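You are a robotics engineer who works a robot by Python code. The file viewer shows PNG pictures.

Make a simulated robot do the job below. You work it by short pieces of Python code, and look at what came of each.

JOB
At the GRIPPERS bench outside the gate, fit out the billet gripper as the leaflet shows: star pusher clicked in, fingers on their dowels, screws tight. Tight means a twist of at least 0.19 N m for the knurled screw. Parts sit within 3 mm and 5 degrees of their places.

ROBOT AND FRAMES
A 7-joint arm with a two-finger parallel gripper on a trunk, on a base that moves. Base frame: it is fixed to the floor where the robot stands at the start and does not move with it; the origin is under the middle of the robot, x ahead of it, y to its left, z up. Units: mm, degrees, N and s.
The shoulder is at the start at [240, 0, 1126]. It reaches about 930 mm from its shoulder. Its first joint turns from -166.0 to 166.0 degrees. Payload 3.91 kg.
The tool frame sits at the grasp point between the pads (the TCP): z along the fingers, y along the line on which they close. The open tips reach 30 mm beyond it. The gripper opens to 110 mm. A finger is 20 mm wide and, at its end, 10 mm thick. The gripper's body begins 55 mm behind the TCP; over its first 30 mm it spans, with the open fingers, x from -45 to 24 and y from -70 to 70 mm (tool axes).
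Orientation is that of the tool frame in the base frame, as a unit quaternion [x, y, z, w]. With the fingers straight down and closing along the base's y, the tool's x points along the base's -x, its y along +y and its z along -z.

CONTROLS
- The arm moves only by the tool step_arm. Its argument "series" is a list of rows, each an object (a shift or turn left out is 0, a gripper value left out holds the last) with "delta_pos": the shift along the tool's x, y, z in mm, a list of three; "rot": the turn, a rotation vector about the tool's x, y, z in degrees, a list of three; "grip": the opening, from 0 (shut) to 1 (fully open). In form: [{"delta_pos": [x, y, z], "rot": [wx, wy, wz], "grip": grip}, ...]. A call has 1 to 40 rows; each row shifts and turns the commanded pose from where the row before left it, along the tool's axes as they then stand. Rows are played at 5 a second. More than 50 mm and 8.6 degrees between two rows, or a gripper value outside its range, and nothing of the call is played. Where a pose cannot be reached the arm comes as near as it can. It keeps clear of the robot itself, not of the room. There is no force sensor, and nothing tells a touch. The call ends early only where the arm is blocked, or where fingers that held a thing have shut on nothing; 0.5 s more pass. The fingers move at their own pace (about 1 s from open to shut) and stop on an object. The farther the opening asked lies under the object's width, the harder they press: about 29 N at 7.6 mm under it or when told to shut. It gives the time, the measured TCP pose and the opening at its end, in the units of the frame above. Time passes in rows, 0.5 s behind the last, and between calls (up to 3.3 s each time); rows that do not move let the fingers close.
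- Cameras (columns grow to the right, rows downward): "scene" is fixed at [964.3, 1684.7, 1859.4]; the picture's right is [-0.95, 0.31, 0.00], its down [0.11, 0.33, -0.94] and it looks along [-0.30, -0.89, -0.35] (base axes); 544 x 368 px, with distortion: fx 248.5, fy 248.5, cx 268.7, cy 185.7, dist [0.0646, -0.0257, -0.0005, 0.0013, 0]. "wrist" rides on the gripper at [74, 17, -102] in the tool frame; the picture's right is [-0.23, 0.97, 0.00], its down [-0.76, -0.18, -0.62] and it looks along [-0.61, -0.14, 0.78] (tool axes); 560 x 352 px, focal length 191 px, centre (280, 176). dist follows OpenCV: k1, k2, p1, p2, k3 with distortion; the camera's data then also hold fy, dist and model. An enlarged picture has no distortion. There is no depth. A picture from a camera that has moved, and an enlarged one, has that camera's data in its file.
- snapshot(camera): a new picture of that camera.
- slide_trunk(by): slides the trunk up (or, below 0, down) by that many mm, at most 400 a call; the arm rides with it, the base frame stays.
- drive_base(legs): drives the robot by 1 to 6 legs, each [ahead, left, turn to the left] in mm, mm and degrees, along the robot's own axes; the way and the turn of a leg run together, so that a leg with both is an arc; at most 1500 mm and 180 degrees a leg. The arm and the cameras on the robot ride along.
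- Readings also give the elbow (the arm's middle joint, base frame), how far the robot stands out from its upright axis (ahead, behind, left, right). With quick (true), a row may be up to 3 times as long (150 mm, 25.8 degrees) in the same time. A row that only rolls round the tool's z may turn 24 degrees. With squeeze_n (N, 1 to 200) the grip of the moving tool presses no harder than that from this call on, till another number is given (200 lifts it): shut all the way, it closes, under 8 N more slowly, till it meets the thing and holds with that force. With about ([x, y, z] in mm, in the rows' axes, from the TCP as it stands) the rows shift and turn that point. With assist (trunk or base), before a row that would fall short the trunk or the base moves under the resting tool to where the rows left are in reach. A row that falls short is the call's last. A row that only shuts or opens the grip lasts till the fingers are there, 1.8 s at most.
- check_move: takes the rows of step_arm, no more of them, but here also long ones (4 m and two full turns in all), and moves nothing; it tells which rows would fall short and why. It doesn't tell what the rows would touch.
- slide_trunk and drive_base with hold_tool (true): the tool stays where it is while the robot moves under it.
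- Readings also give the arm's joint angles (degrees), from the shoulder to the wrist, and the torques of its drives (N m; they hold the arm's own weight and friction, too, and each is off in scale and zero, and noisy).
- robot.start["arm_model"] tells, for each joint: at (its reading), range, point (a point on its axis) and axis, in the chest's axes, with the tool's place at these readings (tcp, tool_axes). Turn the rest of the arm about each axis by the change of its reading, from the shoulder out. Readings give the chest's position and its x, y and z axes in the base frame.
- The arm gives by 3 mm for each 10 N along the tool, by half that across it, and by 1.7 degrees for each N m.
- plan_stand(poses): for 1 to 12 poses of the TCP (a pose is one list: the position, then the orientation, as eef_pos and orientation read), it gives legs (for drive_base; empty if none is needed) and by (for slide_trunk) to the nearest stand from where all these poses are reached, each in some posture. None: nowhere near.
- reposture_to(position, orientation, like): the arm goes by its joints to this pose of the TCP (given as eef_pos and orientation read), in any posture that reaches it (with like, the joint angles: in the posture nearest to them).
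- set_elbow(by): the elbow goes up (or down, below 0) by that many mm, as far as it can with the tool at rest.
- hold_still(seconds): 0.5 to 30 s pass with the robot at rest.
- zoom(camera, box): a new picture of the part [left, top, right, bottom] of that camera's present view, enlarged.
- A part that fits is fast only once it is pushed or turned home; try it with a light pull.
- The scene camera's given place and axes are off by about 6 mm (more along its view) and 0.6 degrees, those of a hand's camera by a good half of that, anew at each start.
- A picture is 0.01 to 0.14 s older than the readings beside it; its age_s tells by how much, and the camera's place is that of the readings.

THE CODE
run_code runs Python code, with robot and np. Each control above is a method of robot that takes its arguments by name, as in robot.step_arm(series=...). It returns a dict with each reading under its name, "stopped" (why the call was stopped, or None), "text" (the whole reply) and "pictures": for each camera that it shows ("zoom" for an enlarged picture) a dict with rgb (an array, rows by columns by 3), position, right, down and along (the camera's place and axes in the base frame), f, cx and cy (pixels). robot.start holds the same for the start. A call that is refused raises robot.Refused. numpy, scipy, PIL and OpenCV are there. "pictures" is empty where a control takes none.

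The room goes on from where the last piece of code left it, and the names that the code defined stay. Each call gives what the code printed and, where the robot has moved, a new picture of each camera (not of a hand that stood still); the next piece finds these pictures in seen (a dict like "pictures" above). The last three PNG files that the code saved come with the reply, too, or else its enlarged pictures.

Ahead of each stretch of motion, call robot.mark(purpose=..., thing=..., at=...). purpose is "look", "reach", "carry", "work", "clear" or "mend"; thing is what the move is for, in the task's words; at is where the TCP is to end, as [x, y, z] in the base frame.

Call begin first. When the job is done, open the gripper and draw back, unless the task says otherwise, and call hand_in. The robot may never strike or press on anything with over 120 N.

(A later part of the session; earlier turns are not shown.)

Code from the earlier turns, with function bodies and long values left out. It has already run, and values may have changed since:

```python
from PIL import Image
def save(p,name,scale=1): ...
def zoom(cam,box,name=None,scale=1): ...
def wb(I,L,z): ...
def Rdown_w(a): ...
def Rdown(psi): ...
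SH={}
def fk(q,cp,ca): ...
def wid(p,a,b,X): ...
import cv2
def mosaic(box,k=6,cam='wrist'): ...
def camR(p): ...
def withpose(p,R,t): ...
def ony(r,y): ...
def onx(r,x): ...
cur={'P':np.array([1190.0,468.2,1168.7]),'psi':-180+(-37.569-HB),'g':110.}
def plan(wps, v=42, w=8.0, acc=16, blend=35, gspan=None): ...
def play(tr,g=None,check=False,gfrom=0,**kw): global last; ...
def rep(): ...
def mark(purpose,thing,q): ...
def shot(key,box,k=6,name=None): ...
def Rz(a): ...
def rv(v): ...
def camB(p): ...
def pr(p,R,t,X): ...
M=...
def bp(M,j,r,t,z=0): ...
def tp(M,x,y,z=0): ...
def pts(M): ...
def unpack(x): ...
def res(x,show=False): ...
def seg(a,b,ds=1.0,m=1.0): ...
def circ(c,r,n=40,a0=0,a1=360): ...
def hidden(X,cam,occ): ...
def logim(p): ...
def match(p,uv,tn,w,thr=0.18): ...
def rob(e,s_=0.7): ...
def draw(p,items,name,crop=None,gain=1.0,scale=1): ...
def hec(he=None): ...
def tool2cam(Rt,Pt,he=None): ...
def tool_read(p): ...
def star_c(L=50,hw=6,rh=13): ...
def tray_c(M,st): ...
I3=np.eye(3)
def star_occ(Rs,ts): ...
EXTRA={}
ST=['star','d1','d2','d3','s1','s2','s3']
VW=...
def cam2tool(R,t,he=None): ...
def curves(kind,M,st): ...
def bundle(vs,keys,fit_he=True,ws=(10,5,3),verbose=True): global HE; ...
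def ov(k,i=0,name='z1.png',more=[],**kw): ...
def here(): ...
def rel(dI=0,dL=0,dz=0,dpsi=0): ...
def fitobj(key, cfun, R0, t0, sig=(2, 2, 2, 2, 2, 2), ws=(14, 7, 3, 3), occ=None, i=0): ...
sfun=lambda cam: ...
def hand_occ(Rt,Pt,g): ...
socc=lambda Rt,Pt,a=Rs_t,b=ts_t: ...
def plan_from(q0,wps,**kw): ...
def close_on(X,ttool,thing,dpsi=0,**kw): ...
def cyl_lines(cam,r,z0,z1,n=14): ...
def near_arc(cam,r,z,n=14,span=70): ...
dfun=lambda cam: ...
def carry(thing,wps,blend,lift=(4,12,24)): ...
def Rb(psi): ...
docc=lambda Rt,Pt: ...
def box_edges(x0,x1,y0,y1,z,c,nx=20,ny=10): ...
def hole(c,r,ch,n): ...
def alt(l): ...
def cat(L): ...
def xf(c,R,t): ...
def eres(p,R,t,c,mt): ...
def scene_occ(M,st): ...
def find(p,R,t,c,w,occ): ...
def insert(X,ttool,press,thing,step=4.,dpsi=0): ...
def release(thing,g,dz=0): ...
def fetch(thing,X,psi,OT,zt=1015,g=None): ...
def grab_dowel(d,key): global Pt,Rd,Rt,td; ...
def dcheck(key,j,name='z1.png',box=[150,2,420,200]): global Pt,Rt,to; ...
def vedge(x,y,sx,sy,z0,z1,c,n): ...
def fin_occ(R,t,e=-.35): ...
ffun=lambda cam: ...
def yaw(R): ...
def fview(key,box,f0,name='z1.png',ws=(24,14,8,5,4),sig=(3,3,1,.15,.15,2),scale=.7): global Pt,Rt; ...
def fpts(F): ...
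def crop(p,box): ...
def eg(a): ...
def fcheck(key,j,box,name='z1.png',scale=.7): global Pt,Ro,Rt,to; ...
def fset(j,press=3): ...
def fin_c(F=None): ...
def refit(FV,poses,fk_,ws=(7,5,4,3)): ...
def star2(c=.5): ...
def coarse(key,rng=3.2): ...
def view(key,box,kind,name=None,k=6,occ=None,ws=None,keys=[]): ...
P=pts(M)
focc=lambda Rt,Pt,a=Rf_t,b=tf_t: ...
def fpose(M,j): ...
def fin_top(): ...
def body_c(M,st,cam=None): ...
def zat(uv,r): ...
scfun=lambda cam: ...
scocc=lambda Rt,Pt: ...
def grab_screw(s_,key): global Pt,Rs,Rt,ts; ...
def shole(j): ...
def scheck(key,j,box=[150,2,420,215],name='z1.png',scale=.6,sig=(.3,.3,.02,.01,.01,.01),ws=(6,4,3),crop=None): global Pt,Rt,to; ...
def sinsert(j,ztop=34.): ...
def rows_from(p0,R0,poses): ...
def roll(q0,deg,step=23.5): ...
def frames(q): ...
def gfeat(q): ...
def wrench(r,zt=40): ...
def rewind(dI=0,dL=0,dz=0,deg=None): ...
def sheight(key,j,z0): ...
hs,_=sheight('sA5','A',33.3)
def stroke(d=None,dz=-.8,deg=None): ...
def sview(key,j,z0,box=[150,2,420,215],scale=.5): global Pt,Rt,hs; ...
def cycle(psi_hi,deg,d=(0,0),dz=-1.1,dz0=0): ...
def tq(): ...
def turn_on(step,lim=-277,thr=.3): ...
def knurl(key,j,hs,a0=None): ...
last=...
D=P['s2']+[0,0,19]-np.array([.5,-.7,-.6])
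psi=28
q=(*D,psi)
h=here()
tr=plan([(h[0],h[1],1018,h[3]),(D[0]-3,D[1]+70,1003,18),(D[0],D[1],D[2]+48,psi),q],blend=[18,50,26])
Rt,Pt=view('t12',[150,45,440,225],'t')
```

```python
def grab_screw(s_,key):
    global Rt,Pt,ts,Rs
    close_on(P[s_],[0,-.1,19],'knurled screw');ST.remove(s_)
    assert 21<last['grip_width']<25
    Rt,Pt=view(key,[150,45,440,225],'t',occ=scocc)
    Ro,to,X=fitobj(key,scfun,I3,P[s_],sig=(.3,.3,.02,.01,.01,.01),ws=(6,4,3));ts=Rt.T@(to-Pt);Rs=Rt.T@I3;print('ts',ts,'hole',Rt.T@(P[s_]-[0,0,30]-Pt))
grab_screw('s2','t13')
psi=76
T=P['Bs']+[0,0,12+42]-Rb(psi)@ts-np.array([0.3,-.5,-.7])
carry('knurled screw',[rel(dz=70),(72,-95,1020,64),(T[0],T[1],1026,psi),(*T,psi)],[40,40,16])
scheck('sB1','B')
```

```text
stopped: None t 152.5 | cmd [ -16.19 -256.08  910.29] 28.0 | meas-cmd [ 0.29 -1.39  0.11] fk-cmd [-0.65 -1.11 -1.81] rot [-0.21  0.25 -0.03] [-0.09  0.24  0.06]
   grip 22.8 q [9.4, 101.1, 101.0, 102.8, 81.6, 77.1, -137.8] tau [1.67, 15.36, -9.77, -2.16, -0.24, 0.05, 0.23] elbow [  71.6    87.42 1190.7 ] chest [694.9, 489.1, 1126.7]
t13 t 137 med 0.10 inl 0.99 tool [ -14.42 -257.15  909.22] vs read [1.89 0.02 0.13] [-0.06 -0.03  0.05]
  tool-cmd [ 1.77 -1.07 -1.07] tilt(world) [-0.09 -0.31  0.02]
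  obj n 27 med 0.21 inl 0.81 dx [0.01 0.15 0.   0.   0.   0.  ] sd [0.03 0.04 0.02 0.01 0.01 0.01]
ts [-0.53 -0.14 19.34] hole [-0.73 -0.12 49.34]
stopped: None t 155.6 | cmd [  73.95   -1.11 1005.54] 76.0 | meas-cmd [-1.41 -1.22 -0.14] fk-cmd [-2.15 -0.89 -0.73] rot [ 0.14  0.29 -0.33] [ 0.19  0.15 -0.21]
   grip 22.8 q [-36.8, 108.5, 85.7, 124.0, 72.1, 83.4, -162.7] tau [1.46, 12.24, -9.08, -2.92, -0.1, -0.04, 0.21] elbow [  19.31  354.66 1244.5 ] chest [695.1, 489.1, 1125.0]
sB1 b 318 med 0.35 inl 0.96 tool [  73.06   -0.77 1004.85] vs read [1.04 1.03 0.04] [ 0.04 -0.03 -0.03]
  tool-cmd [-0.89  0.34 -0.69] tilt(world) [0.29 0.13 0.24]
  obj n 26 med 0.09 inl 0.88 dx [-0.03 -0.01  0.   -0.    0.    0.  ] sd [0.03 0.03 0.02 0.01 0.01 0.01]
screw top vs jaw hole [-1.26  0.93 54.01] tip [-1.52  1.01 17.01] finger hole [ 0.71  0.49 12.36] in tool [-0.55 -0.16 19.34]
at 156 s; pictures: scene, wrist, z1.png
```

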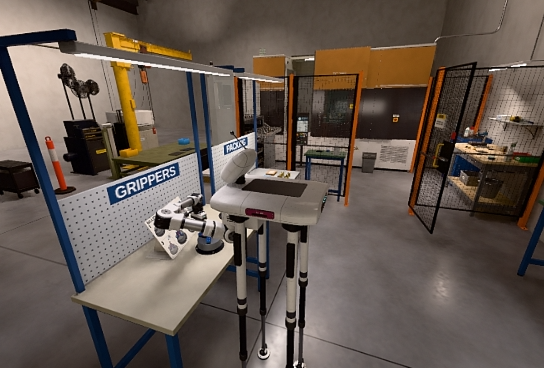

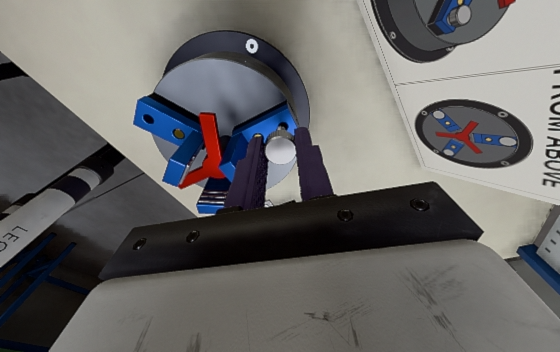

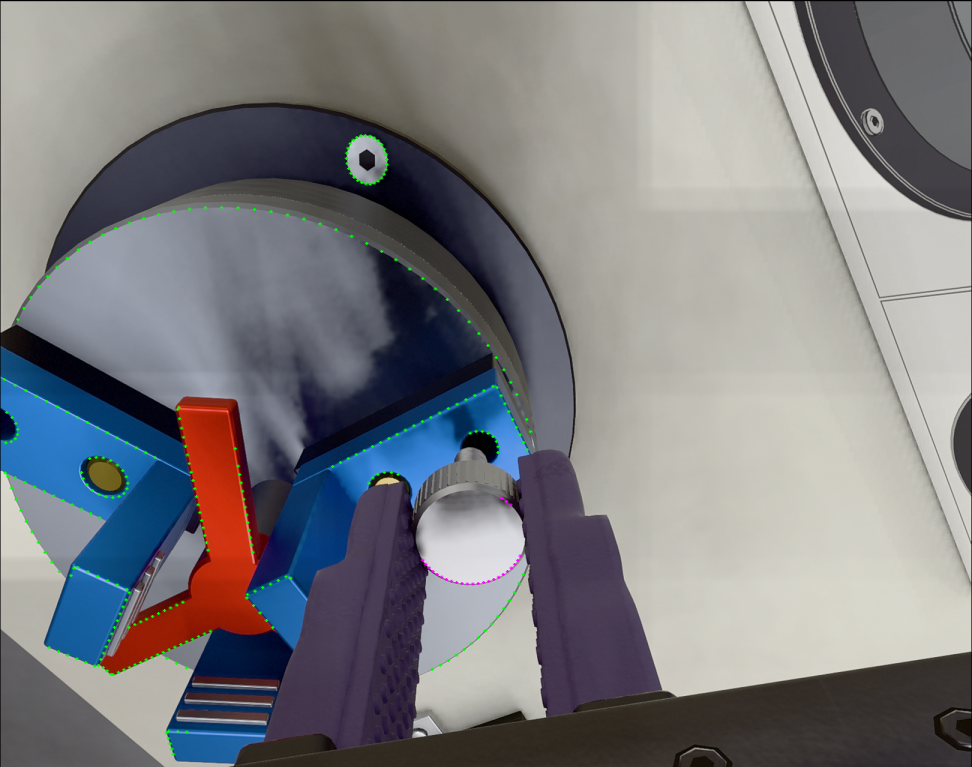

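```python
sinsert('B',33.)
print(*wrench(last))
scheck('sB2','B',scale=.5)
```

```text
[[  2.01  -0.66  -2.5    0.  ]
 [  2.01  -0.66  -6.2    0.  ]
 [  1.84  -0.78  -9.9    0.  ]
 [  1.58  -0.96 -13.61   0.  ]
 [  1.52  -1.   -17.31   0.  ]
 [  1.52  -1.   -21.01   0.  ]]
stopped: None t 156.9 | cmd [ 75.46  -2.12 984.53] 76.0 | meas-cmd [-1.47  1.17  2.37] fk-cmd [-1.65 -0.14  1.22] rot [ 0.03  0.25 -0.18] [ 0.1   0.25 -0.25]
   grip 22.9 q [-36.2, 107.5, 88.4, 124.3, 74.5, 81.8, -163.1] tau [2.05, 10.65, -7.34, -3.17, 0.22, -0.15, 0.25] elbow [  21.51  352.32 1233.9 ] chest [694.9, 489.4, 1125.1]
[-1.71  0.7   5.21] 0.035
sB2 b 259 med 0.39 inl 0.94 tool [ 74.36  -1.58 986.18] vs read [0.34 0.22 0.33] [ 0.02  0.02 -0.07]
  tool-cmd [-1.1   0.54  1.65] tilt(world) [0.24 0.03 0.14]
  obj n 25 med 0.07 inl 0.92 dx [-0.06 -0.08  0.   -0.    0.    0.  ] sd [0.03 0.03 0.02 0.01 0.01 0.01]
screw top vs jaw hole [ 0.05  0.04 35.34] tip [-0.15  0.08 -1.66] finger hole [ 0.71  0.49 12.36] in tool [-0.62 -0.17 19.34]
at 157 s; pictures: scene, wrist, z1.png
```

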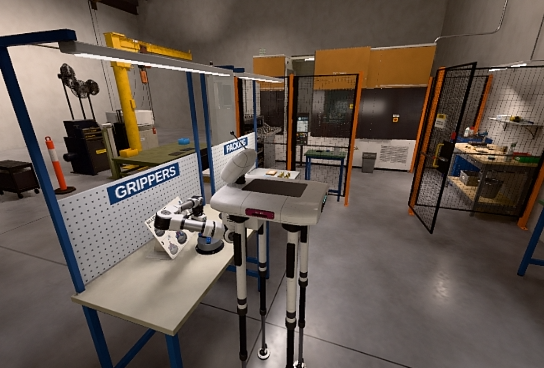

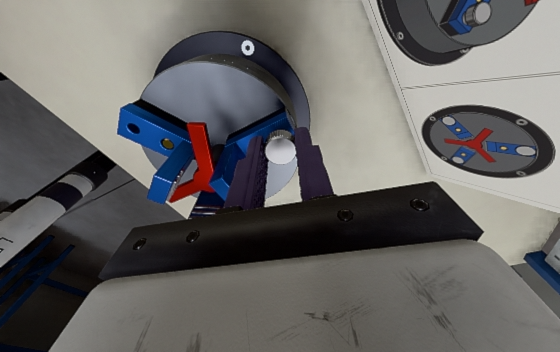

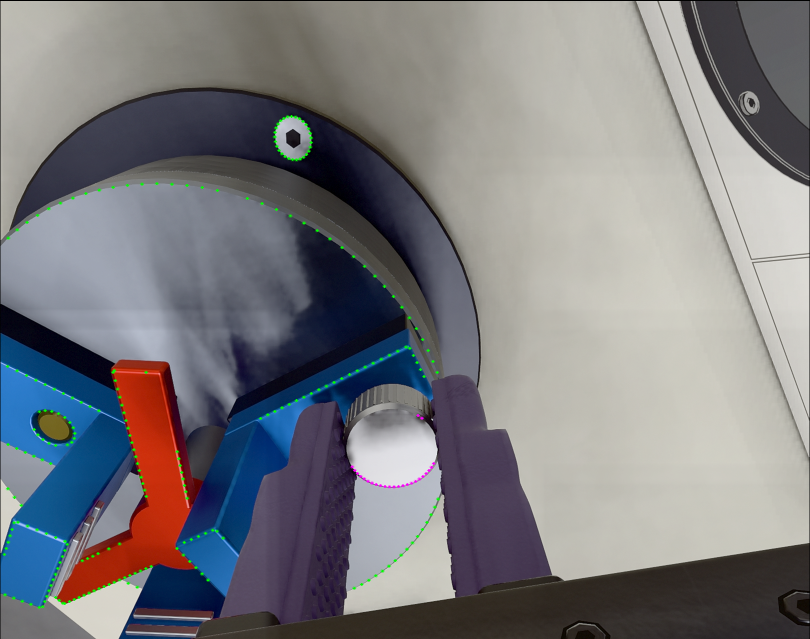

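```python
q=rel(-.5,-.4,-.4)
mark('work','knurled screw',q);play(np.array([q]+roll(q,-335,24-1e-3)));print(*wrench(last))
sview('sB3','B',34)
```

```text
stopped: None t 160.3 | cmd [ 74.96  -2.52 984.13] -259.0 | meas-cmd [-0.3  -0.44 -0.23] fk-cmd [-0.79  0.93  1.22] rot [ 0.08  0.32 -0.24] [ 0.14  0.21 -0.38]
   grip 22.8 q [-34.4, 90.0, 79.8, 124.4, 84.0, 98.6, 168.5] tau [2.58, 11.71, -8.86, -1.35, 0.13, -0.71, 0.25] elbow [  39.83  351.25 1133.8 ] chest [696.1, 489.6, 1127.8]
[-1.26  3.06  2.89] 0.035
sB3 b 260 med 0.38 inl 0.93 tool [ 74.18  -1.5  984.98] vs read [-0.06  0.53  0.17] [0.01 0.04 0.01]
  tool-cmd [-0.78  1.02  0.85] tilt(world) [0.21 0.19 0.33]
  obj n 25 med 0.09 inl 0.92 dx [ 0.04 -0.    0.11 -0.   -0.   -0.  ] sd [0.03 0.05 0.08 0.01 0.01 0.01]
screw height [ 0.04 -0.   34.11]
hole-tool [ -0.19  -0.6  -19.37]
at 160 s; pictures: scene, wrist, z1.png
```

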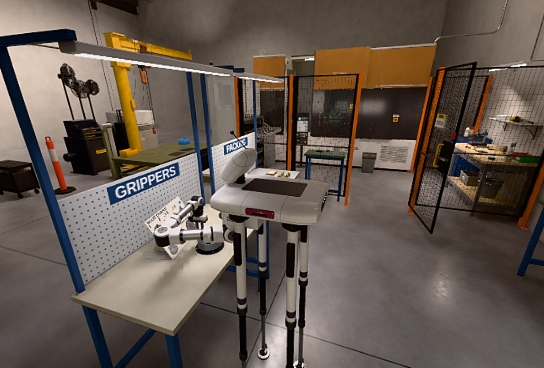

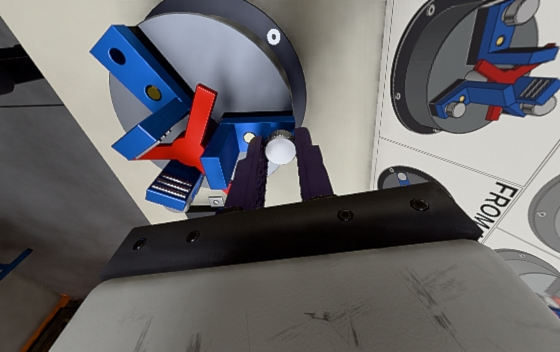

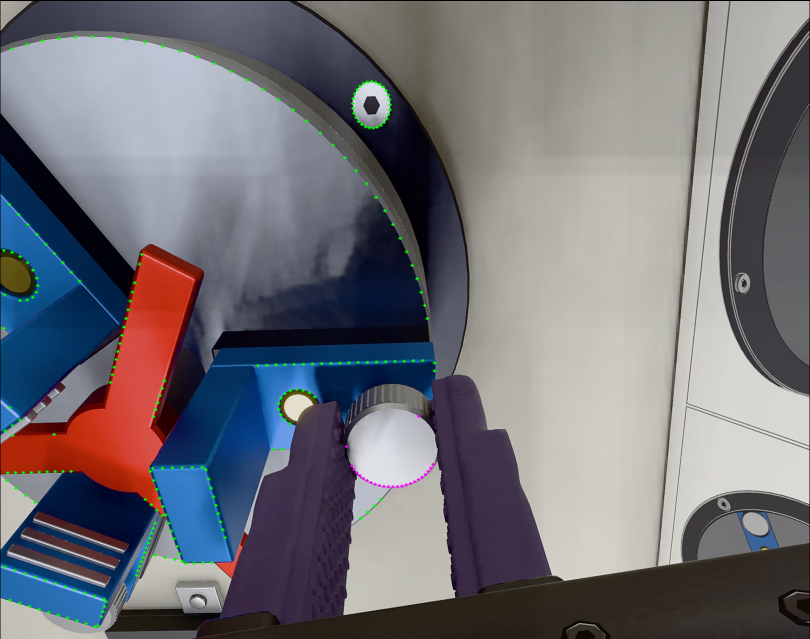

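```python
for i in range(3):
    h0=hs
    cycle(79,336,dz=-1.1)
    assert not last['stopped']
    sview('sB%d'%(4+i),'B',h0-1.15)
    if not(0.6<h0-hs<1.8) or np.linalg.norm(wrench(last)[0])>9: break
```

```text
stopped: None t 168.6 | cmd [ 74.96  -2.52 983.03] -257.0 | meas-cmd [-1.11 -0.7  -0.73] fk-cmd [-1.05 -0.64  0.39] rot [ 0.06 -0.1  -0.15] [ 0.1  -0.26 -0.21]
   grip 22.8 q [-34.5, 88.9, 79.6, 124.7, 84.9, 98.9, 166.6] tau [2.1, 12.71, -9.31, -1.63, -0.06, 0.03, 0.23] elbow [  40.54  354.09 1125.9 ] chest [695.4, 488.7, 1128.5]
[-0.53  0.08 -0.34] 0.015
sB4 b 252 med 0.43 inl 0.94 tool [ 74.23  -1.81 982.6 ] vs read [ 0.06  1.25 -0.15] [0.03 0.08 0.14]
  tool-cmd [-0.73  0.71 -0.43] tilt(world) [-0.18  0.11  0.34]
  obj n 27 med 0.08 inl 0.89 dx [ 0.05 -0.   -0.02  0.   -0.    0.  ] sd [0.03 0.05 0.08 0.01 0.01 0.01]
screw height [ 0.05 -0.   32.94]
hole-tool [ -0.24  -0.29 -18.16]
stopped: None t 176.8 | cmd [ 74.96  -2.52 981.93] -257.0 | meas-cmd [-1.38  0.62 -0.63] fk-cmd [-0.74 -0.15  0.41] rot [ 0.06 -0.1   0.01] [ 0.1  -0.18 -0.16]
   grip 22.8 q [-34.6, 88.2, 80.4, 124.9, 85.9, 98.7, 166.7] tau [1.53, 12.66, -9.39, -1.39, 0.01, 0.19, 0.23] elbow [  40.51  355.59 1127.7 ] chest [695.7, 488.6, 1134.6]
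[-0.8  -0.6  -0.47] 0.015
sB5 b 247 med 0.39 inl 0.94 tool [ 74.23  -1.79 981.63] vs read [0.21 0.5  0.02] [-0.02  0.06  0.  ]
  tool-cmd [-0.74  0.73 -0.3 ] tilt(world) [-0.21  0.09  0.11]
  obj n 26 med 0.08 inl 0.88 dx [ 0.05 -0.   -0.03 -0.   -0.    0.  ] sd [0.03 0.05 0.08 0.01 0.01 0.01]
screw height [ 0.05 -0.   31.75]
hole-tool [ -0.24  -0.31 -18.38]
stopped: None t 185.1 | cmd [ 74.96  -2.52 980.83] -257.0 | meas-cmd [-1.31 -0.6   0.67] fk-cmd [-0.52 -0.5   0.47] rot [-0.1  -0.06  0.01] [-0.09 -0.12 -0.07]
   grip 22.9 q [-34.5, 88.5, 80.7, 124.9, 86.0, 98.4, 166.7] tau [2.62, 12.24, -9.57, -1.72, 0.4, -0.48, 0.26] elbow [  38.79  356.01 1129.7 ] chest [695.9, 488.8, 1134.4]
[-2.37  2.21  0.89] 0.045
sB6 b 243 med 0.34 inl 0.94 tool [ 74.21  -1.97 980.28] vs read [-0.07  0.77 -0.35] [0.07 0.08 0.04]
  tool-cmd [-0.75  0.55 -0.55] tilt(world) [-0.01 -0.02  0.05]
  obj n 26 med 0.09 inl 0.92 dx [ 0.05  0.    0.01 -0.   -0.   -0.  ] sd [0.03 0.05 0.08 0.01 0.01 0.01]
screw height [ 0.05  0.   30.61]
hole-tool [ -0.23  -0.13 -18.16]
at 185 s; pictures: scene, wrist, z1.png
```

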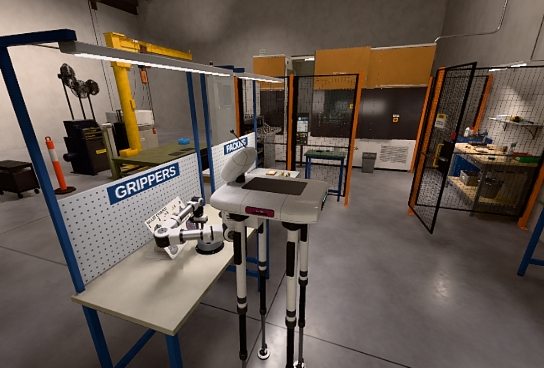

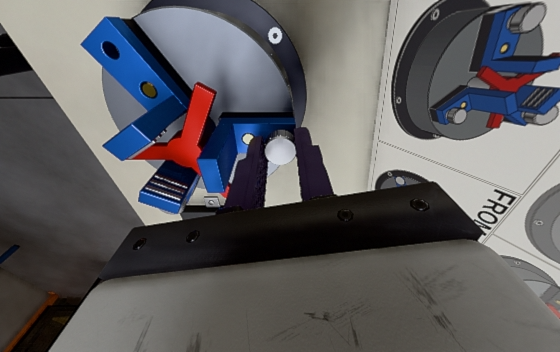

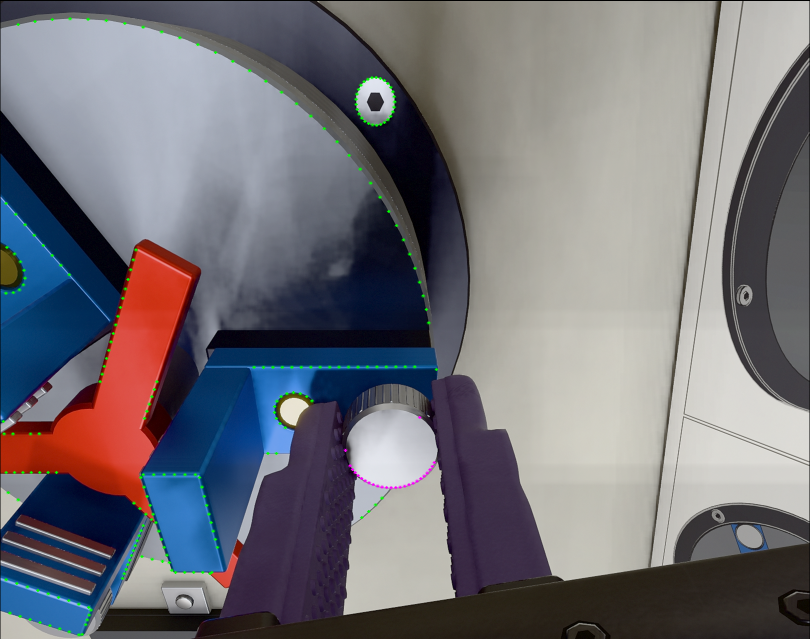

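```python
cycle(79,143,dz=0)
sview('sB7','B',30.1,box=[150,20,420,225])
```

```text
stopped: None t 191.4 | cmd [ 74.96  -2.52 980.83] -64.0 | meas-cmd [-0.88 -1.65 -0.53] fk-cmd [-0.72 -0.82  0.35] rot [ 0.07 -0.09 -0.62] [ 0.02 -0.1  -0.68]
   grip 22.9 q [-35.3, 96.4, 84.7, 124.6, 81.7, 90.8, -26.0] tau [1.9, 12.56, -9.55, -1.43, -0.17, 0.19, 0.54] elbow [  34.42  356.42 1176.3 ] chest [695.3, 489.3, 1133.3]
[-0.04 -0.61 -1.16] 0.325
sB7 b 206 med 0.46 inl 0.91 tool [ 74.85  -3.86 980.61] vs read [ 0.8  -0.42 -0.05] [-0.12 -0.01  0.08]
  tool-cmd [-0.11 -1.34 -0.22] tilt(world) [-0.03  0.03  0.74]
  obj n 26 med 0.07 inl 0.92 dx [ 0.07  0.02  0.34  0.   -0.    0.  ] sd [0.03 0.05 0.08 0.01 0.01 0.01]
screw height [ 0.07  0.02 30.44]
hole-tool [ -0.87   1.76 -18.67]
at 191 s; pictures: scene, wrist, z1.png
```

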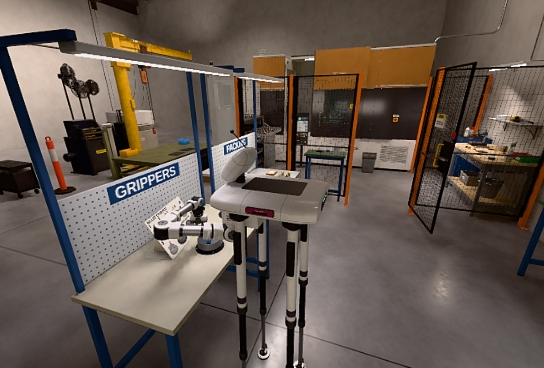

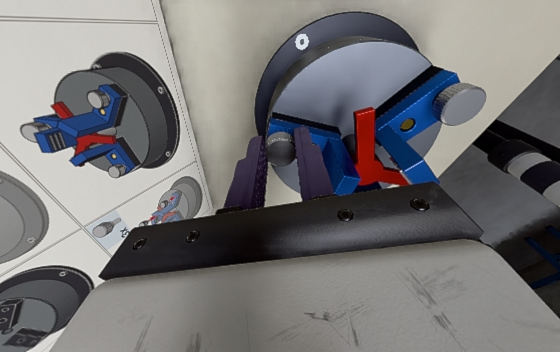

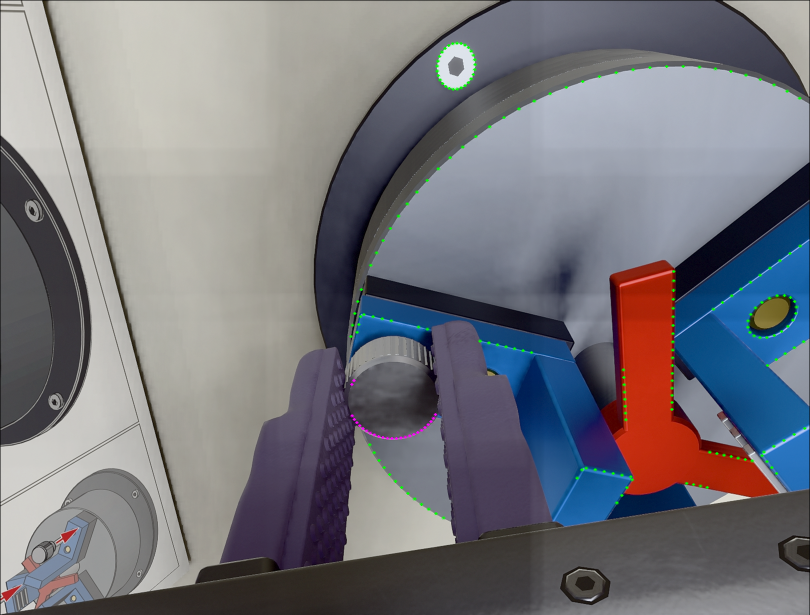

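```python
ST.append('SB');EXTRA['SB']=[('cyl',I3,P['Bs'],13,(12,31))]
release('knurled screw',31)
D=P['s1']+[0,0,19]-np.array([.8,-1.,-1.]);psi=15;q=(*D,psi);h=here()
tr=plan([(h[0],h[1],1030,h[3]),(D[0]+25,D[1]+75,1003,0),(D[0],D[1],D[2]+48,psi),q],blend=[18,50,26]);print(tr)
mark('reach','knurled screw',q);play(tr,g=38,gfrom=3)
Rt,Pt=view('t14',[150,45,440,225],'t')
print('screw in tool',Rt.T@(P['s1']-Pt))
ov('t14',0,'z1.png',gain=.7,scale=.5)
```

```text
stopped: None t 192.1 | cmd [ 74.96  -2.52 980.83] -64.0 | meas-cmd [-0.17  0.54 -0.33] fk-cmd [-1.12  0.29  0.64] rot [-0.02 -0.16 -0.13] [ 0.05 -0.02 -0.08]
   grip 30.8 q [-35.5, 96.4, 84.6, 124.8, 81.7, 90.8, -25.4] tau [1.65, 12.11, -9.02, -1.34, -0.23, 0.08, 0.25] elbow [  34.78  357.58 1176.6 ] chest [695.4, 489.4, 1133.2]
[[  74.96   -2.52  990.02  -64.  ]
 [  74.95   -2.57 1014.51  -63.99]
 [  68.71  -24.41 1027.42  -57.88]
 [  60.89  -51.79 1024.19  -50.23]
 [  53.07  -79.17 1020.96  -42.57]
 [  45.25 -106.56 1017.73  -34.92]
 [  37.42 -133.94 1014.5   -27.26]
 [  29.6  -161.32 1011.27  -19.61]
 [  21.78 -188.71 1008.04  -11.95]
 [  13.75 -216.56 1003.96   -4.3 ]
 [   3.73 -248.77  991.9     3.35]
 [  -7.33 -282.17  972.5    10.14]
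 [ -15.11 -305.49  943.5    14.81]
 [ -15.43 -306.46  919.07   15.  ]
 [ -15.43 -306.46  909.88   15.  ]]
stopped: None t 195.5 | cmd [ -15.43 -306.46  909.88] 15.0 | meas-cmd [ 0.06 -1.16  0.52] fk-cmd [ 1.05  0.15 -0.33] rot [-0.02 -0.11 -0.06] [-0.01 -0.03 -0.05]
   grip 37.7 q [16.9, 100.0, 101.5, 92.6, 80.3, 78.2, -122.2] tau [2.18, 16.61, -9.77, -1.87, -0.17, 0.01, 0.27] elbow [  55.49   39.9  1180.8 ] chest [696.7, 488.7, 1126.6]
t14 t 134 med 0.10 inl 0.96 tool [ -14.45 -306.97  909.89] vs read [ 0.58 -0.18  0.34] [-0.05  0.03  0.01]
  tool-cmd [ 0.98 -0.51  0.  ] tilt(world) [-0.09  0.1   0.03]
screw in tool [-0.26  0.41 20.01]
at 195 s; pictures: scene, wrist, z1.png
```

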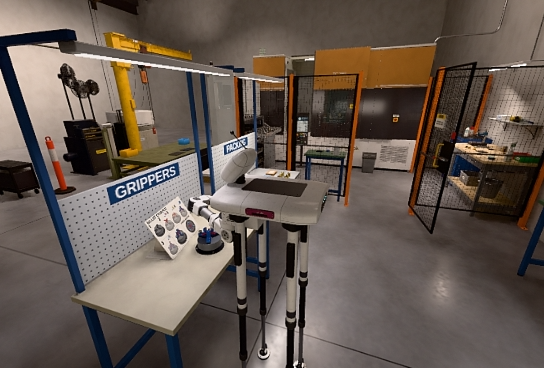

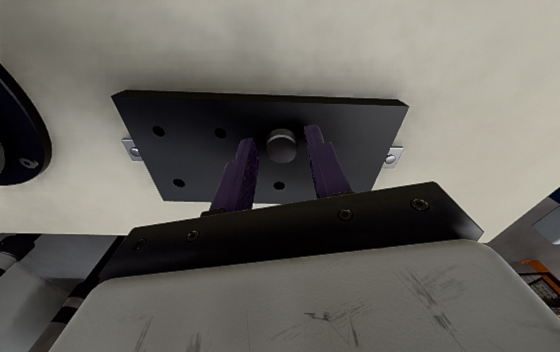

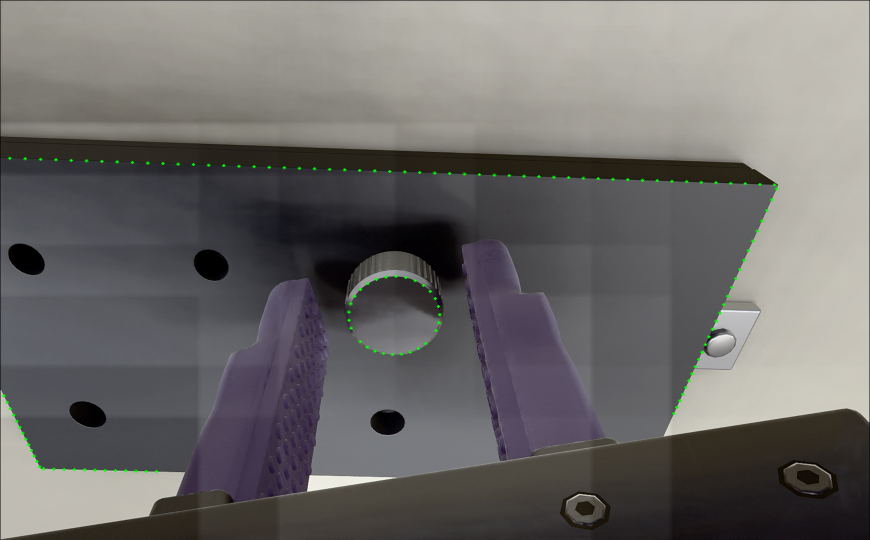

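```python
grab_screw('s1','t15')
psi=66
T=P['Cs']+[0,0,12+42]-Rb(psi)@ts-np.array([0.,0.,-.7])
wps=[rel(dz=75),(-24,-90,1064,52),(T[0],T[1],1066,psi),(*T,psi)]
tr=np.array(wps+[(T[0],T[1],980,psi),(T[0],T[1],980,psi-168),(T[0],T[1],980,psi-333)])
r=robot.check_move(series=rows_from(cur['P'],Rdown(cur['psi']),[(wb(*q[:3]),Rdown(q[3])) for q in tr]));print(r['text'])
assert 'every row' in r['text']
carry('knurled screw',wps,[45,40,22])
scheck('sC1','C')
```

```text
stopped: None t 196.3 | cmd [ -15.55 -307.03  908.88] 15.0 | meas-cmd [ 0.05  0.7  -0.58] fk-cmd [ 1.36  0.88 -0.67] rot [-0.14 -0.09 -0.06] [-0.01 -0.04 -0.04]
   grip 22.7 q [16.9, 99.9, 101.6, 92.6, 80.4, 78.1, -122.2] tau [1.85, 16.91, -9.51, -1.99, -0.17, 0.03, 0.23] elbow [  55.49   39.9  1180.8 ] chest [696.8, 488.7, 1126.6]
t15 t 107 med 0.04 inl 1.00 tool [ -14.29 -307.03  908.7 ] vs read [ 0.66 -0.86  0.49] [-0.03  0.04 -0.03]
  tool-cmd [ 1.26 -0.01 -0.18] tilt(world) [-0.1   0.09  0.01]
  obj n 28 med 0.19 inl 0.82 dx [-0.1   0.45  0.    0.    0.    0.  ] sd [0.03 0.04 0.02 0.01 0.01 0.01]
ts [-0.38 -0.16 18.81] hole [-0.35  0.26 48.82]
every row is in reach
stopped: None t 200.1 | cmd [ -27.98   56.61 1005.02] 66.0 | meas-cmd [-0.74 -0.01 -0.32] fk-cmd [ 0.78  0.99 -0.29] rot [-0.06 -0.25 -0.03] [ 0.   -0.39 -0.14]
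   grip 22.7 q [-50.0, 105.6, 76.8, 144.5, 70.2, 84.4, -161.2] tau [2.02, 9.58, -7.72, -3.28, -0.26, 0.13, 0.19] elbow [ -27.77  419.53 1230.  ] chest [696.8, 488.8, 1126.2]
sC1 b 315 med 0.48 inl 0.92 tool [ -28.18   57.69 1004.48] vs read [-0.18  0.65  0.13] [ 0.13 -0.    0.06]
  tool-cmd [-0.2   1.09 -0.54] tilt(world) [-0.18  0.14  0.16]
  obj n 25 med 0.14 inl 0.92 dx [-0.04 -0.04  0.   -0.    0.    0.  ] sd [0.04 0.03 0.02 0.01 0.01 0.01]
screw top vs jaw hole [-0.28  0.98 54.17] tip [-0.39  0.95 17.17] finger hole [ 0.33  0.42 12.36] in tool [-0.44 -0.18 18.81]
at 200 s; pictures: scene, wrist, z1.png
```

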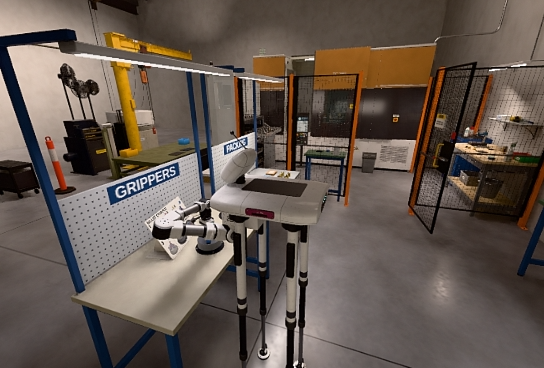

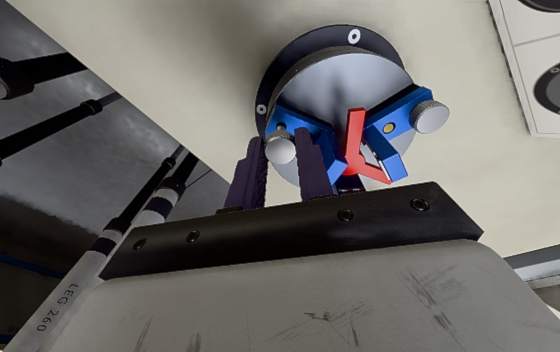

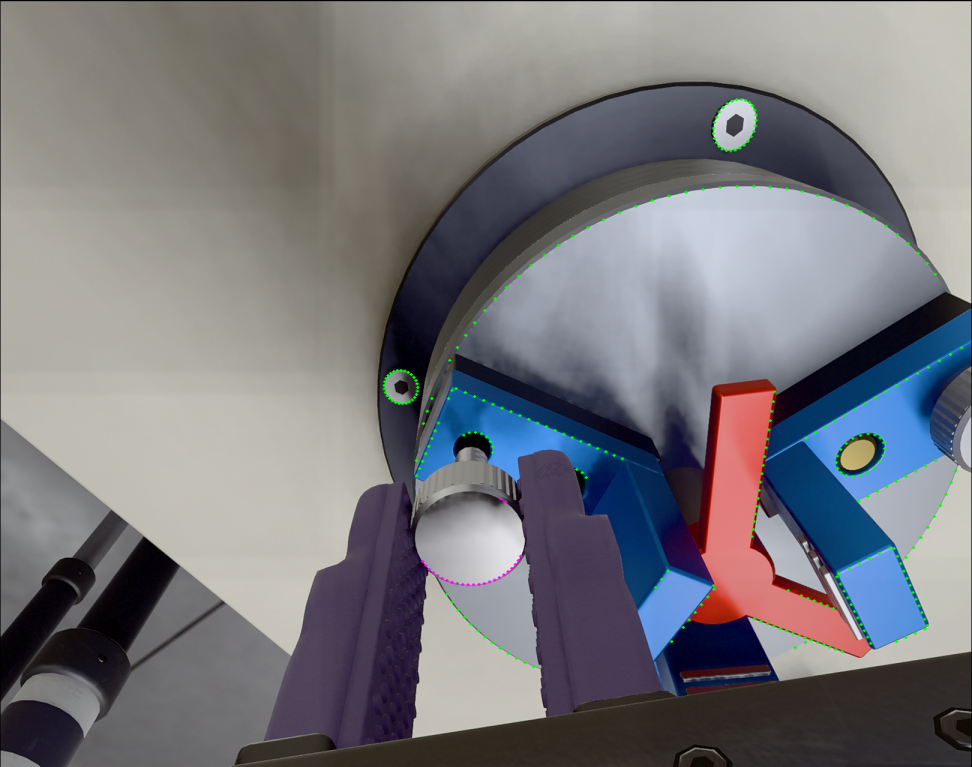

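```python
sinsert('C',33.)
print(*wrench(last))
scheck('sC2','C',scale=.5)
print([l for l in last['text'].split('\n') if 'allow' in l])
```

```text
[[  0.62  -0.65  -2.5    0.  ]
 [  0.62  -0.65  -6.23   0.  ]
 [  0.55  -0.75  -9.97   0.  ]
 [  0.42  -0.91 -13.7    0.  ]
 [  0.39  -0.95 -17.43   0.  ]
 [  0.39  -0.95 -21.17   0.  ]]
stopped: None t 201.6 | cmd [-27.59  55.66 983.85] 66.0 | meas-cmd [-0.47  1.07  1.95] fk-cmd [0.16 0.5  1.71] rot [ 0.03 -0.11 -0.03] [ 0.05 -0.25 -0.04]
   grip 22.7 q [-49.0, 105.0, 80.7, 145.2, 73.7, 82.7, -162.1] tau [3.31, 8.47, -6.07, -2.73, -0.08, -0.78, 0.32] elbow [ -24.33  416.25 1223.3 ] chest [696.7, 489.2, 1126.4]
[-0.03  3.45  6.51] 0.105
sC2 b 241 med 0.45 inl 0.90 tool [-28.08  56.49 985.3 ] vs read [-0.42  0.28 -0.07] [-0.02 -0.02  0.16]
  tool-cmd [-0.49  0.83  1.45] tilt(world) [-0.19  0.1   0.21]
  obj n 26 med 0.16 inl 0.88 dx [ 0.08  0.18 -0.    0.   -0.   -0.  ] sd [0.03 0.03 0.02 0.01 0.01 0.01]
screw top vs jaw hole [-0.05  0.   34.98] tip [-0.13 -0.04 -2.02] finger hole [ 0.33  0.42 12.36] in tool [-0.19 -0.16 18.81]
["joints allow a turn about the tool's z of: [340.0, -10.0]"]
at 202 s; pictures: scene, wrist, z1.png
```

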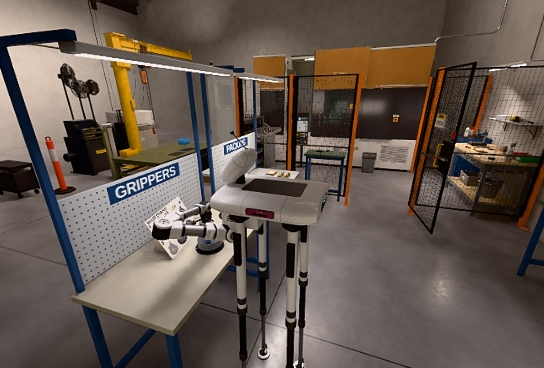

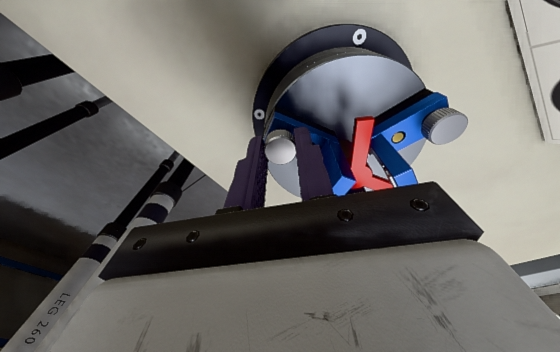

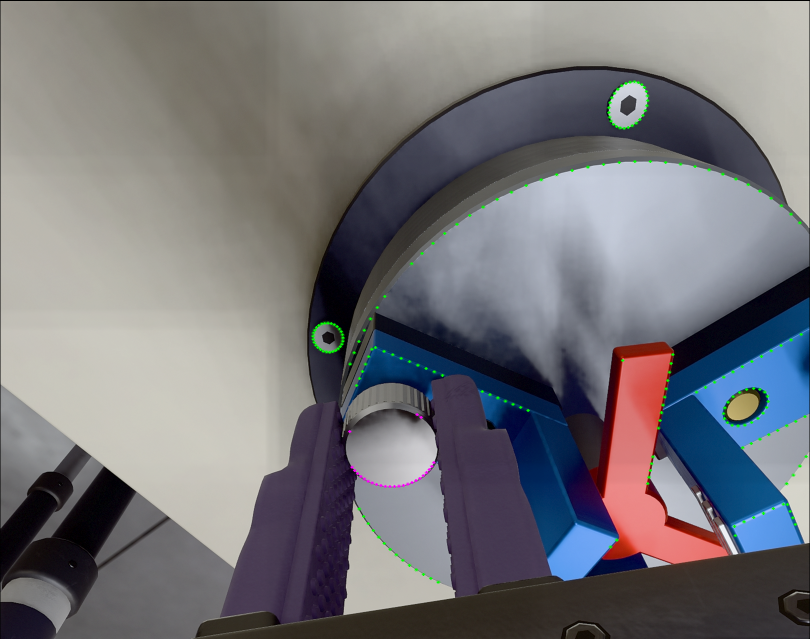

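```python
q=here()
mark('work','knurled screw',q);play(np.array(roll(q,-333,24-1e-3)));print(*wrench(last))
sview('sC3','C',33.9)
```

```text
stopped: None t 204.9 | cmd [-27.59  55.66 983.85] -267.0 | meas-cmd [-0.69 -0.12  0.45] fk-cmd [0.36 0.54 0.46] rot [ 0.11 -0.2   0.07] [ 0.02 -0.09  0.06]
   grip 22.7 q [-45.5, 88.7, 75.2, 145.1, 78.5, 99.4, 167.0] tau [2.44, 9.54, -7.58, -2.23, 0.14, -0.45, 0.24] elbow [   1.69  412.3  1124.8 ] chest [696.3, 489.0, 1122.2]
[-0.94  2.26  1.42] 0.025
sC3 b 194 med 0.23 inl 0.97 tool [-28.02  56.58 984.27] vs read [-0.33  0.39  0.1 ] [-0.    0.02  0.16]
  tool-cmd [-0.43  0.92  0.41] tilt(world) [-0.16  0.06  0.08]
  obj n 27 med 0.18 inl 0.85 dx [ 0.05 -0.    0.09  0.   -0.   -0.  ] sd [0.03 0.05 0.08 0.01 0.01 0.01]
screw height [ 0.05 -0.   33.99]
hole-tool [ -0.26  -0.26 -18.77]
at 205 s; pictures: scene, wrist, z1.png
```

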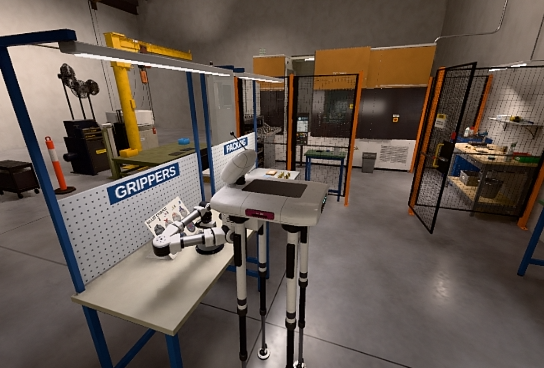

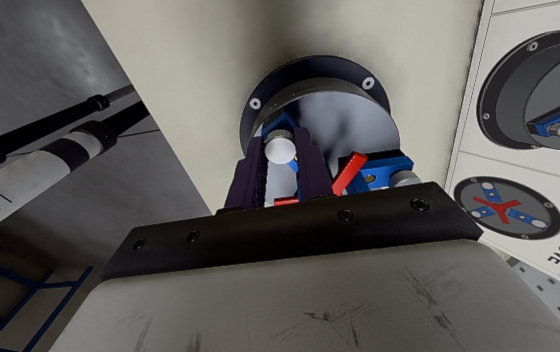

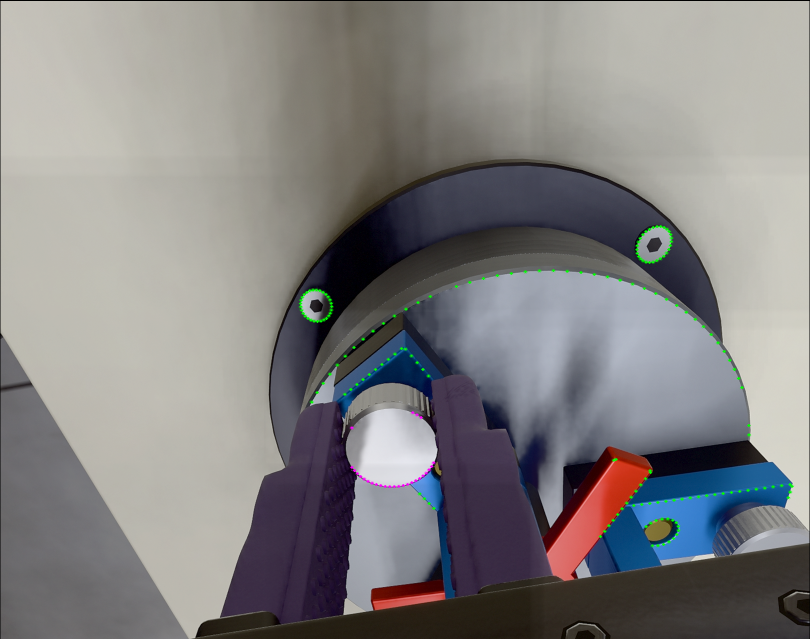

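```python
for i in range(3):
    h0=hs
    cycle(68,335,dz=-1.0)
    assert not last['stopped']
    sview('sC%d'%(4+i),'C',h0-1.15,box=[190,45,440,215])
    if not(0.6<h0-hs<1.8) or np.linalg.norm(wrench(last)[0])>9: break
```

```text
stopped: None t 212.8 | cmd [-27.59  55.66 982.85] -267.0 | meas-cmd [-0.09  0.09 -0.75] fk-cmd [-0.6  -0.74 -1.12] rot [-0.1  -0.31  0.18] [-0.1  -0.2   0.25]
   grip 22.6 q [-45.7, 89.1, 76.3, 145.4, 79.3, 98.3, 167.2] tau [1.55, 9.79, -7.54, -2.23, -0.32, 0.2, 0.23] elbow [  -3.12  411.47 1126.9 ] chest [695.6, 488.9, 1124.4]
[ 0.41 -0.7  -0.78] 0.015
sC4 b 194 med 0.27 inl 0.96 tool [-28.06  55.89 982.36] vs read [-0.03  0.6   0.44] [0.05 0.04 0.2 ]
  tool-cmd [-0.47  0.23 -0.49] tilt(world) [-0.16 -0.08 -0.03]
  obj n 27 med 0.17 inl 0.85 dx [ 0.05 -0.   -0.05  0.   -0.   -0.  ] sd [0.03 0.05 0.08 0.01 0.01 0.01]
screw height [ 0.05 -0.   32.79]
hole-tool [ -0.23   0.43 -18.07]
stopped: None t 220.7 | cmd [-27.59  55.66 981.85] -267.0 | meas-cmd [-0.19 -0.11  0.75] fk-cmd [0.21 0.2  0.09] rot [-0.2  -0.11 -0.08] [-0.04 -0.13 -0.06]
   grip 22.8 q [-45.5, 87.7, 76.3, 145.5, 80.0, 99.5, 166.7] tau [1.9, 10.2, -7.7, -2.19, -0.12, 0.19, 0.18] elbow [  -0.54  411.58 1117.9 ] chest [696.7, 488.6, 1126.8]
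[-0.33 -0.5  -1.02] -0.035
sC5 b 195 med 0.28 inl 0.97 tool [-28.11  56.15 981.48] vs read [-0.36  0.22 -0.48] [0.04 0.04 0.04]
  tool-cmd [-0.52  0.49 -0.37] tilt(world) [-0.09 -0.09  0.1 ]
  obj n 27 med 0.14 inl 0.85 dx [ 0.03 -0.    0.03  0.   -0.   -0.  ] sd [0.03 0.05 0.08 0.01 0.01 0.01]
screw height [ 0.03 -0.   31.68]
hole-tool [ -0.17   0.17 -18.31]
stopped: None t 228.6 | cmd [-27.59  55.66 980.85] -267.0 | meas-cmd [-0.95 -1.08 -0.05] fk-cmd [-0.92 -0.86  0.32] rot [-0.05 -0.15 -0.08] [-0.04 -0.26 -0.11]
   grip 22.8 q [-45.9, 89.3, 77.1, 145.5, 79.8, 97.6, 167.0] tau [1.42, 10.62, -7.31, -2.21, -0.03, 0.13, 0.31] elbow [   0.74  410.42 1130.1 ] chest [695.3, 489.1, 1127.3]
[-0.77 -0.28  0.35] 0.095
sC6 b 193 med 0.24 inl 0.97 tool [-28.05  55.68 980.69] vs read [ 0.28  0.77 -0.44] [0.06 0.02 0.07]
  tool-cmd [-0.46  0.03 -0.16] tilt(world) [-0.18 -0.03  0.16]
  obj n 26 med 0.16 inl 0.88 dx [ 0.03 -0.   -0.02  0.   -0.   -0.  ] sd [0.03 0.05 0.08 0.01 0.01 0.01]
screw height [ 0.03 -0.   30.5 ]
hole-tool [ -0.23   0.64 -18.69]
at 229 s; pictures: scene, wrist, z1.png
```

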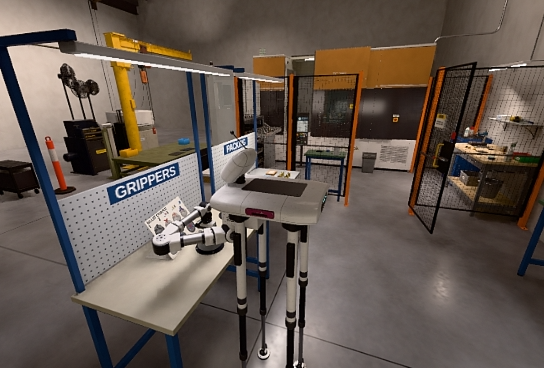

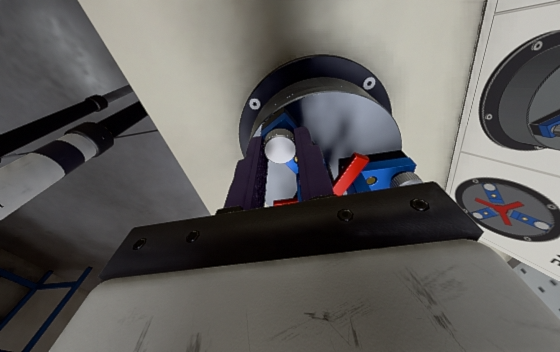

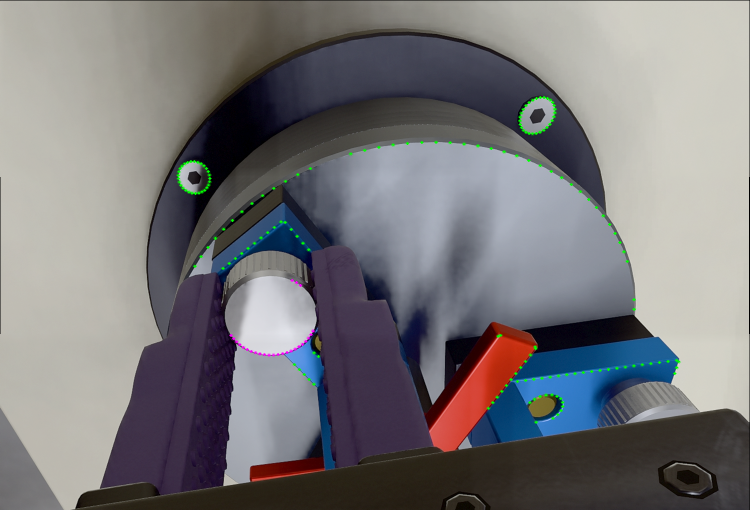

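```python
cycle(-76,160,dz=0)
sview('sC7','C',30.1,box=[190,45,440,215])
```

```text
stopped: None t 233.6 | cmd [-27.59  55.66 980.85] -236.0 | meas-cmd [-0.73 -1.04 -0.65] fk-cmd [-0.25  0.4  -0.46] rot [-0.17 -0.32 -0.66] [-0.08 -0.28 -0.54]
   grip 22.9 q [-46.5, 92.0, 77.9, 145.6, 79.1, 95.0, 136.0] tau [2.92, 9.76, -7.16, -1.48, -0.65, -0.32, 0.54] elbow [  -5.09  413.36 1147.6 ] chest [696.4, 489.4, 1126.4]
[1.98 1.19 0.37] 0.325
sC7 b 152 med 0.35 inl 0.94 tool [-28.06  56.22 980.15] vs read [-0.23  0.41 -0.08] [-0.01  0.01  0.09]
  tool-cmd [-0.47  0.57 -0.7 ] tilt(world) [-0.19 -0.23  0.67]
  obj n 25 med 0.19 inl 0.92 dx [ 0.02  0.   -0.22 -0.   -0.    0.  ] sd [0.03 0.05 0.08 0.01 0.01 0.01]
screw height [ 0.02  0.   29.88]
hole-tool [ -0.22   0.1  -18.77]
at 234 s; pictures: scene, wrist, z1.png
```

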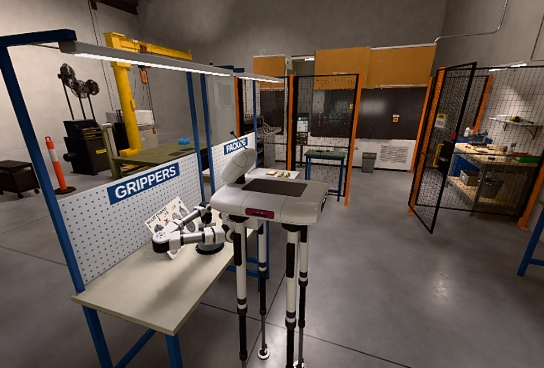

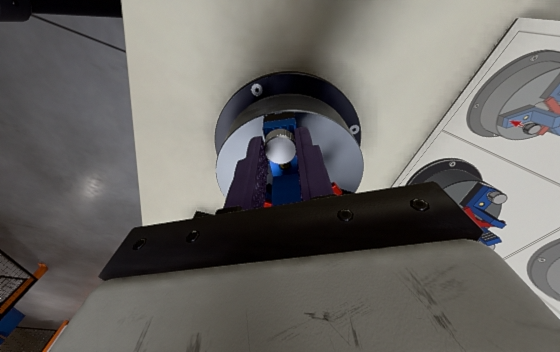

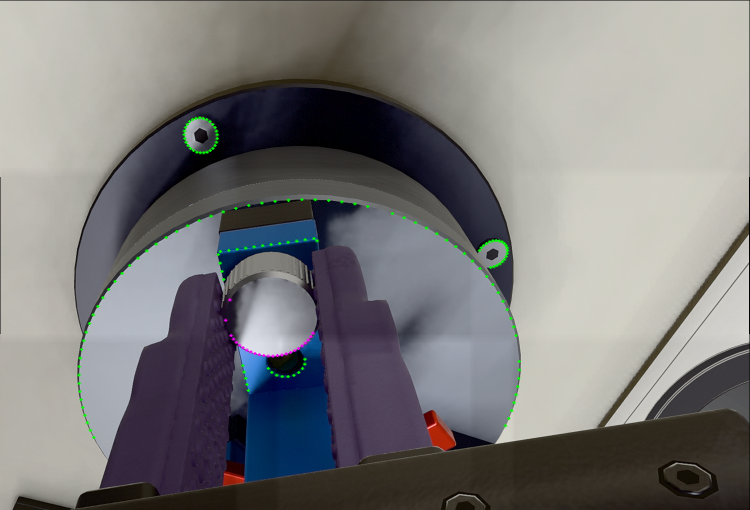

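```python
ST.append('SC');EXTRA['SC']=[('cyl',I3,P['Cs'],13,(12,31))]
release('knurled screw',31)
h=here();q=(-8,15,1130,h[3])
tr=plan([(h[0],h[1],1060,h[3]),q],blend=25);print(tr);play(tr,check=True)
mark('clear','knurled screw',q);play(tr,g=110,gfrom=3)
Rt,Pt=view('end',[215,25,365,160],'b')
for j in 'ABC': EXTRA['F'+j]=fin_occ(*fpose(M,j),0.)
ks=[a+j for j in 'ABC' for a in('fx','fy','fa')]+['cx','cy','cz','ca','fz']
bundle(['end'],ks,False,(6,4,3));print({k:round(float(M[k]),2) for k in ks})
for j in 'ABC':
    Ro,to,X=fitobj('end',scfun,I3,P[j+'s']+[0,0,30],sig=(.2,.2,1,.01,.01,.01),ws=(5,3));print(j,to-P[j+'s'])
save(SH['end'],'z1.png',1.3)
zoom('scene',[140,190,255,268],'z2.png',2);
```

```text
stopped: None t 234.4 | cmd [-27.59  55.66 980.85] -236.0 | meas-cmd [-0.56 -0.78  0.15] fk-cmd [-1.59 -0.16 -0.61] rot [-0.01 -0.32 -0.01] [-0.03 -0.19  0.08]
   grip 30.4 q [-46.4, 92.0, 77.9, 145.7, 79.0, 95.0, 136.4] tau [1.6, 10.17, -7.4, -2.26, -0.15, 0.14, 0.26] elbow [  -3.85  413.06 1147.1 ] chest [696.1, 489.3, 1126.4]
[[ -27.59   55.66  988.76 -236.  ]
 [ -27.59   55.66 1009.84 -236.  ]
 [ -27.39   55.23 1044.08 -236.  ]
 [ -22.82   45.76 1076.76 -236.  ]
 [ -14.82   29.15 1105.64 -236.  ]
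 [  -9.86   18.86 1123.36 -236.  ]
 [  -8.     15.   1130.   -236.  ]]
7 every row is in reach
stopped: None t 236.3 | cmd [  -8.   15. 1130.] -236.0 | meas-cmd [-0.17 -1.08  0.5 ] fk-cmd [-0.51 -0.75  0.22] rot [-0.16  0.17 -0.09] [-0.15  0.05 -0.04]
   grip 109.8 q [-38.5, 107.3, 60.3, 128.7, 57.6, 100.7, 138.4] tau [1.33, 9.88, -7.67, -4.0, -0.11, -0.02, 0.17] elbow [   7.32  365.99 1250.8 ] chest [696.2, 489.4, 1126.9]
end b 515 med 0.40 inl 0.94 tool [  -8.93   15.1  1129.98] vs read [-0.77  0.72 -0.25] [-0.07  0.05 -0.06]
  tool-cmd [-0.93  0.1  -0.02] tilt(world) [ 0.09 -0.02  0.01]
end b 515 med 0.20 inl 0.98 tool [  -8.84   14.81 1130.08] vs read [-0.68  0.43 -0.14] [ 0.    0.07 -0.01]
{'fxA': 0.16, 'fyA': -0.34, 'faA': 0.02, 'fxB': 0.97, 'fyB': 0.22, 'faB': 0.4, 'fxC': -0.26, 'fyC': -0.42, 'faC': 0.08, 'cx': 0.1, 'cy': -0.15, 'cz': 45.48, 'ca': 60.24, 'fz': -0.09}
  obj n 60 med 0.11 inl 1.00 dx [ 0.03  0.11  0.27 -0.   -0.   -0.  ] sd [0.04 0.16 0.31 0.01 0.01 0.01]
A [ 0.03  0.11 30.27]
  obj n 60 med 0.10 inl 1.00 dx [ 0.    0.08  0.22 -0.   -0.    0.  ] sd [0.13 0.1  0.31 0.01 0.01 0.01]
B [ 0.    0.08 30.22]
  obj n 53 med 0.10 inl 1.00 dx [0.04 0.03 0.09 0.   0.   0.  ] sd [0.03 0.05 0.4  0.01 0.01 0.01]
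C [ 0.04  0.03 30.09]
at 236 s; pictures: scene, wrist, z1.png, z2.png
```

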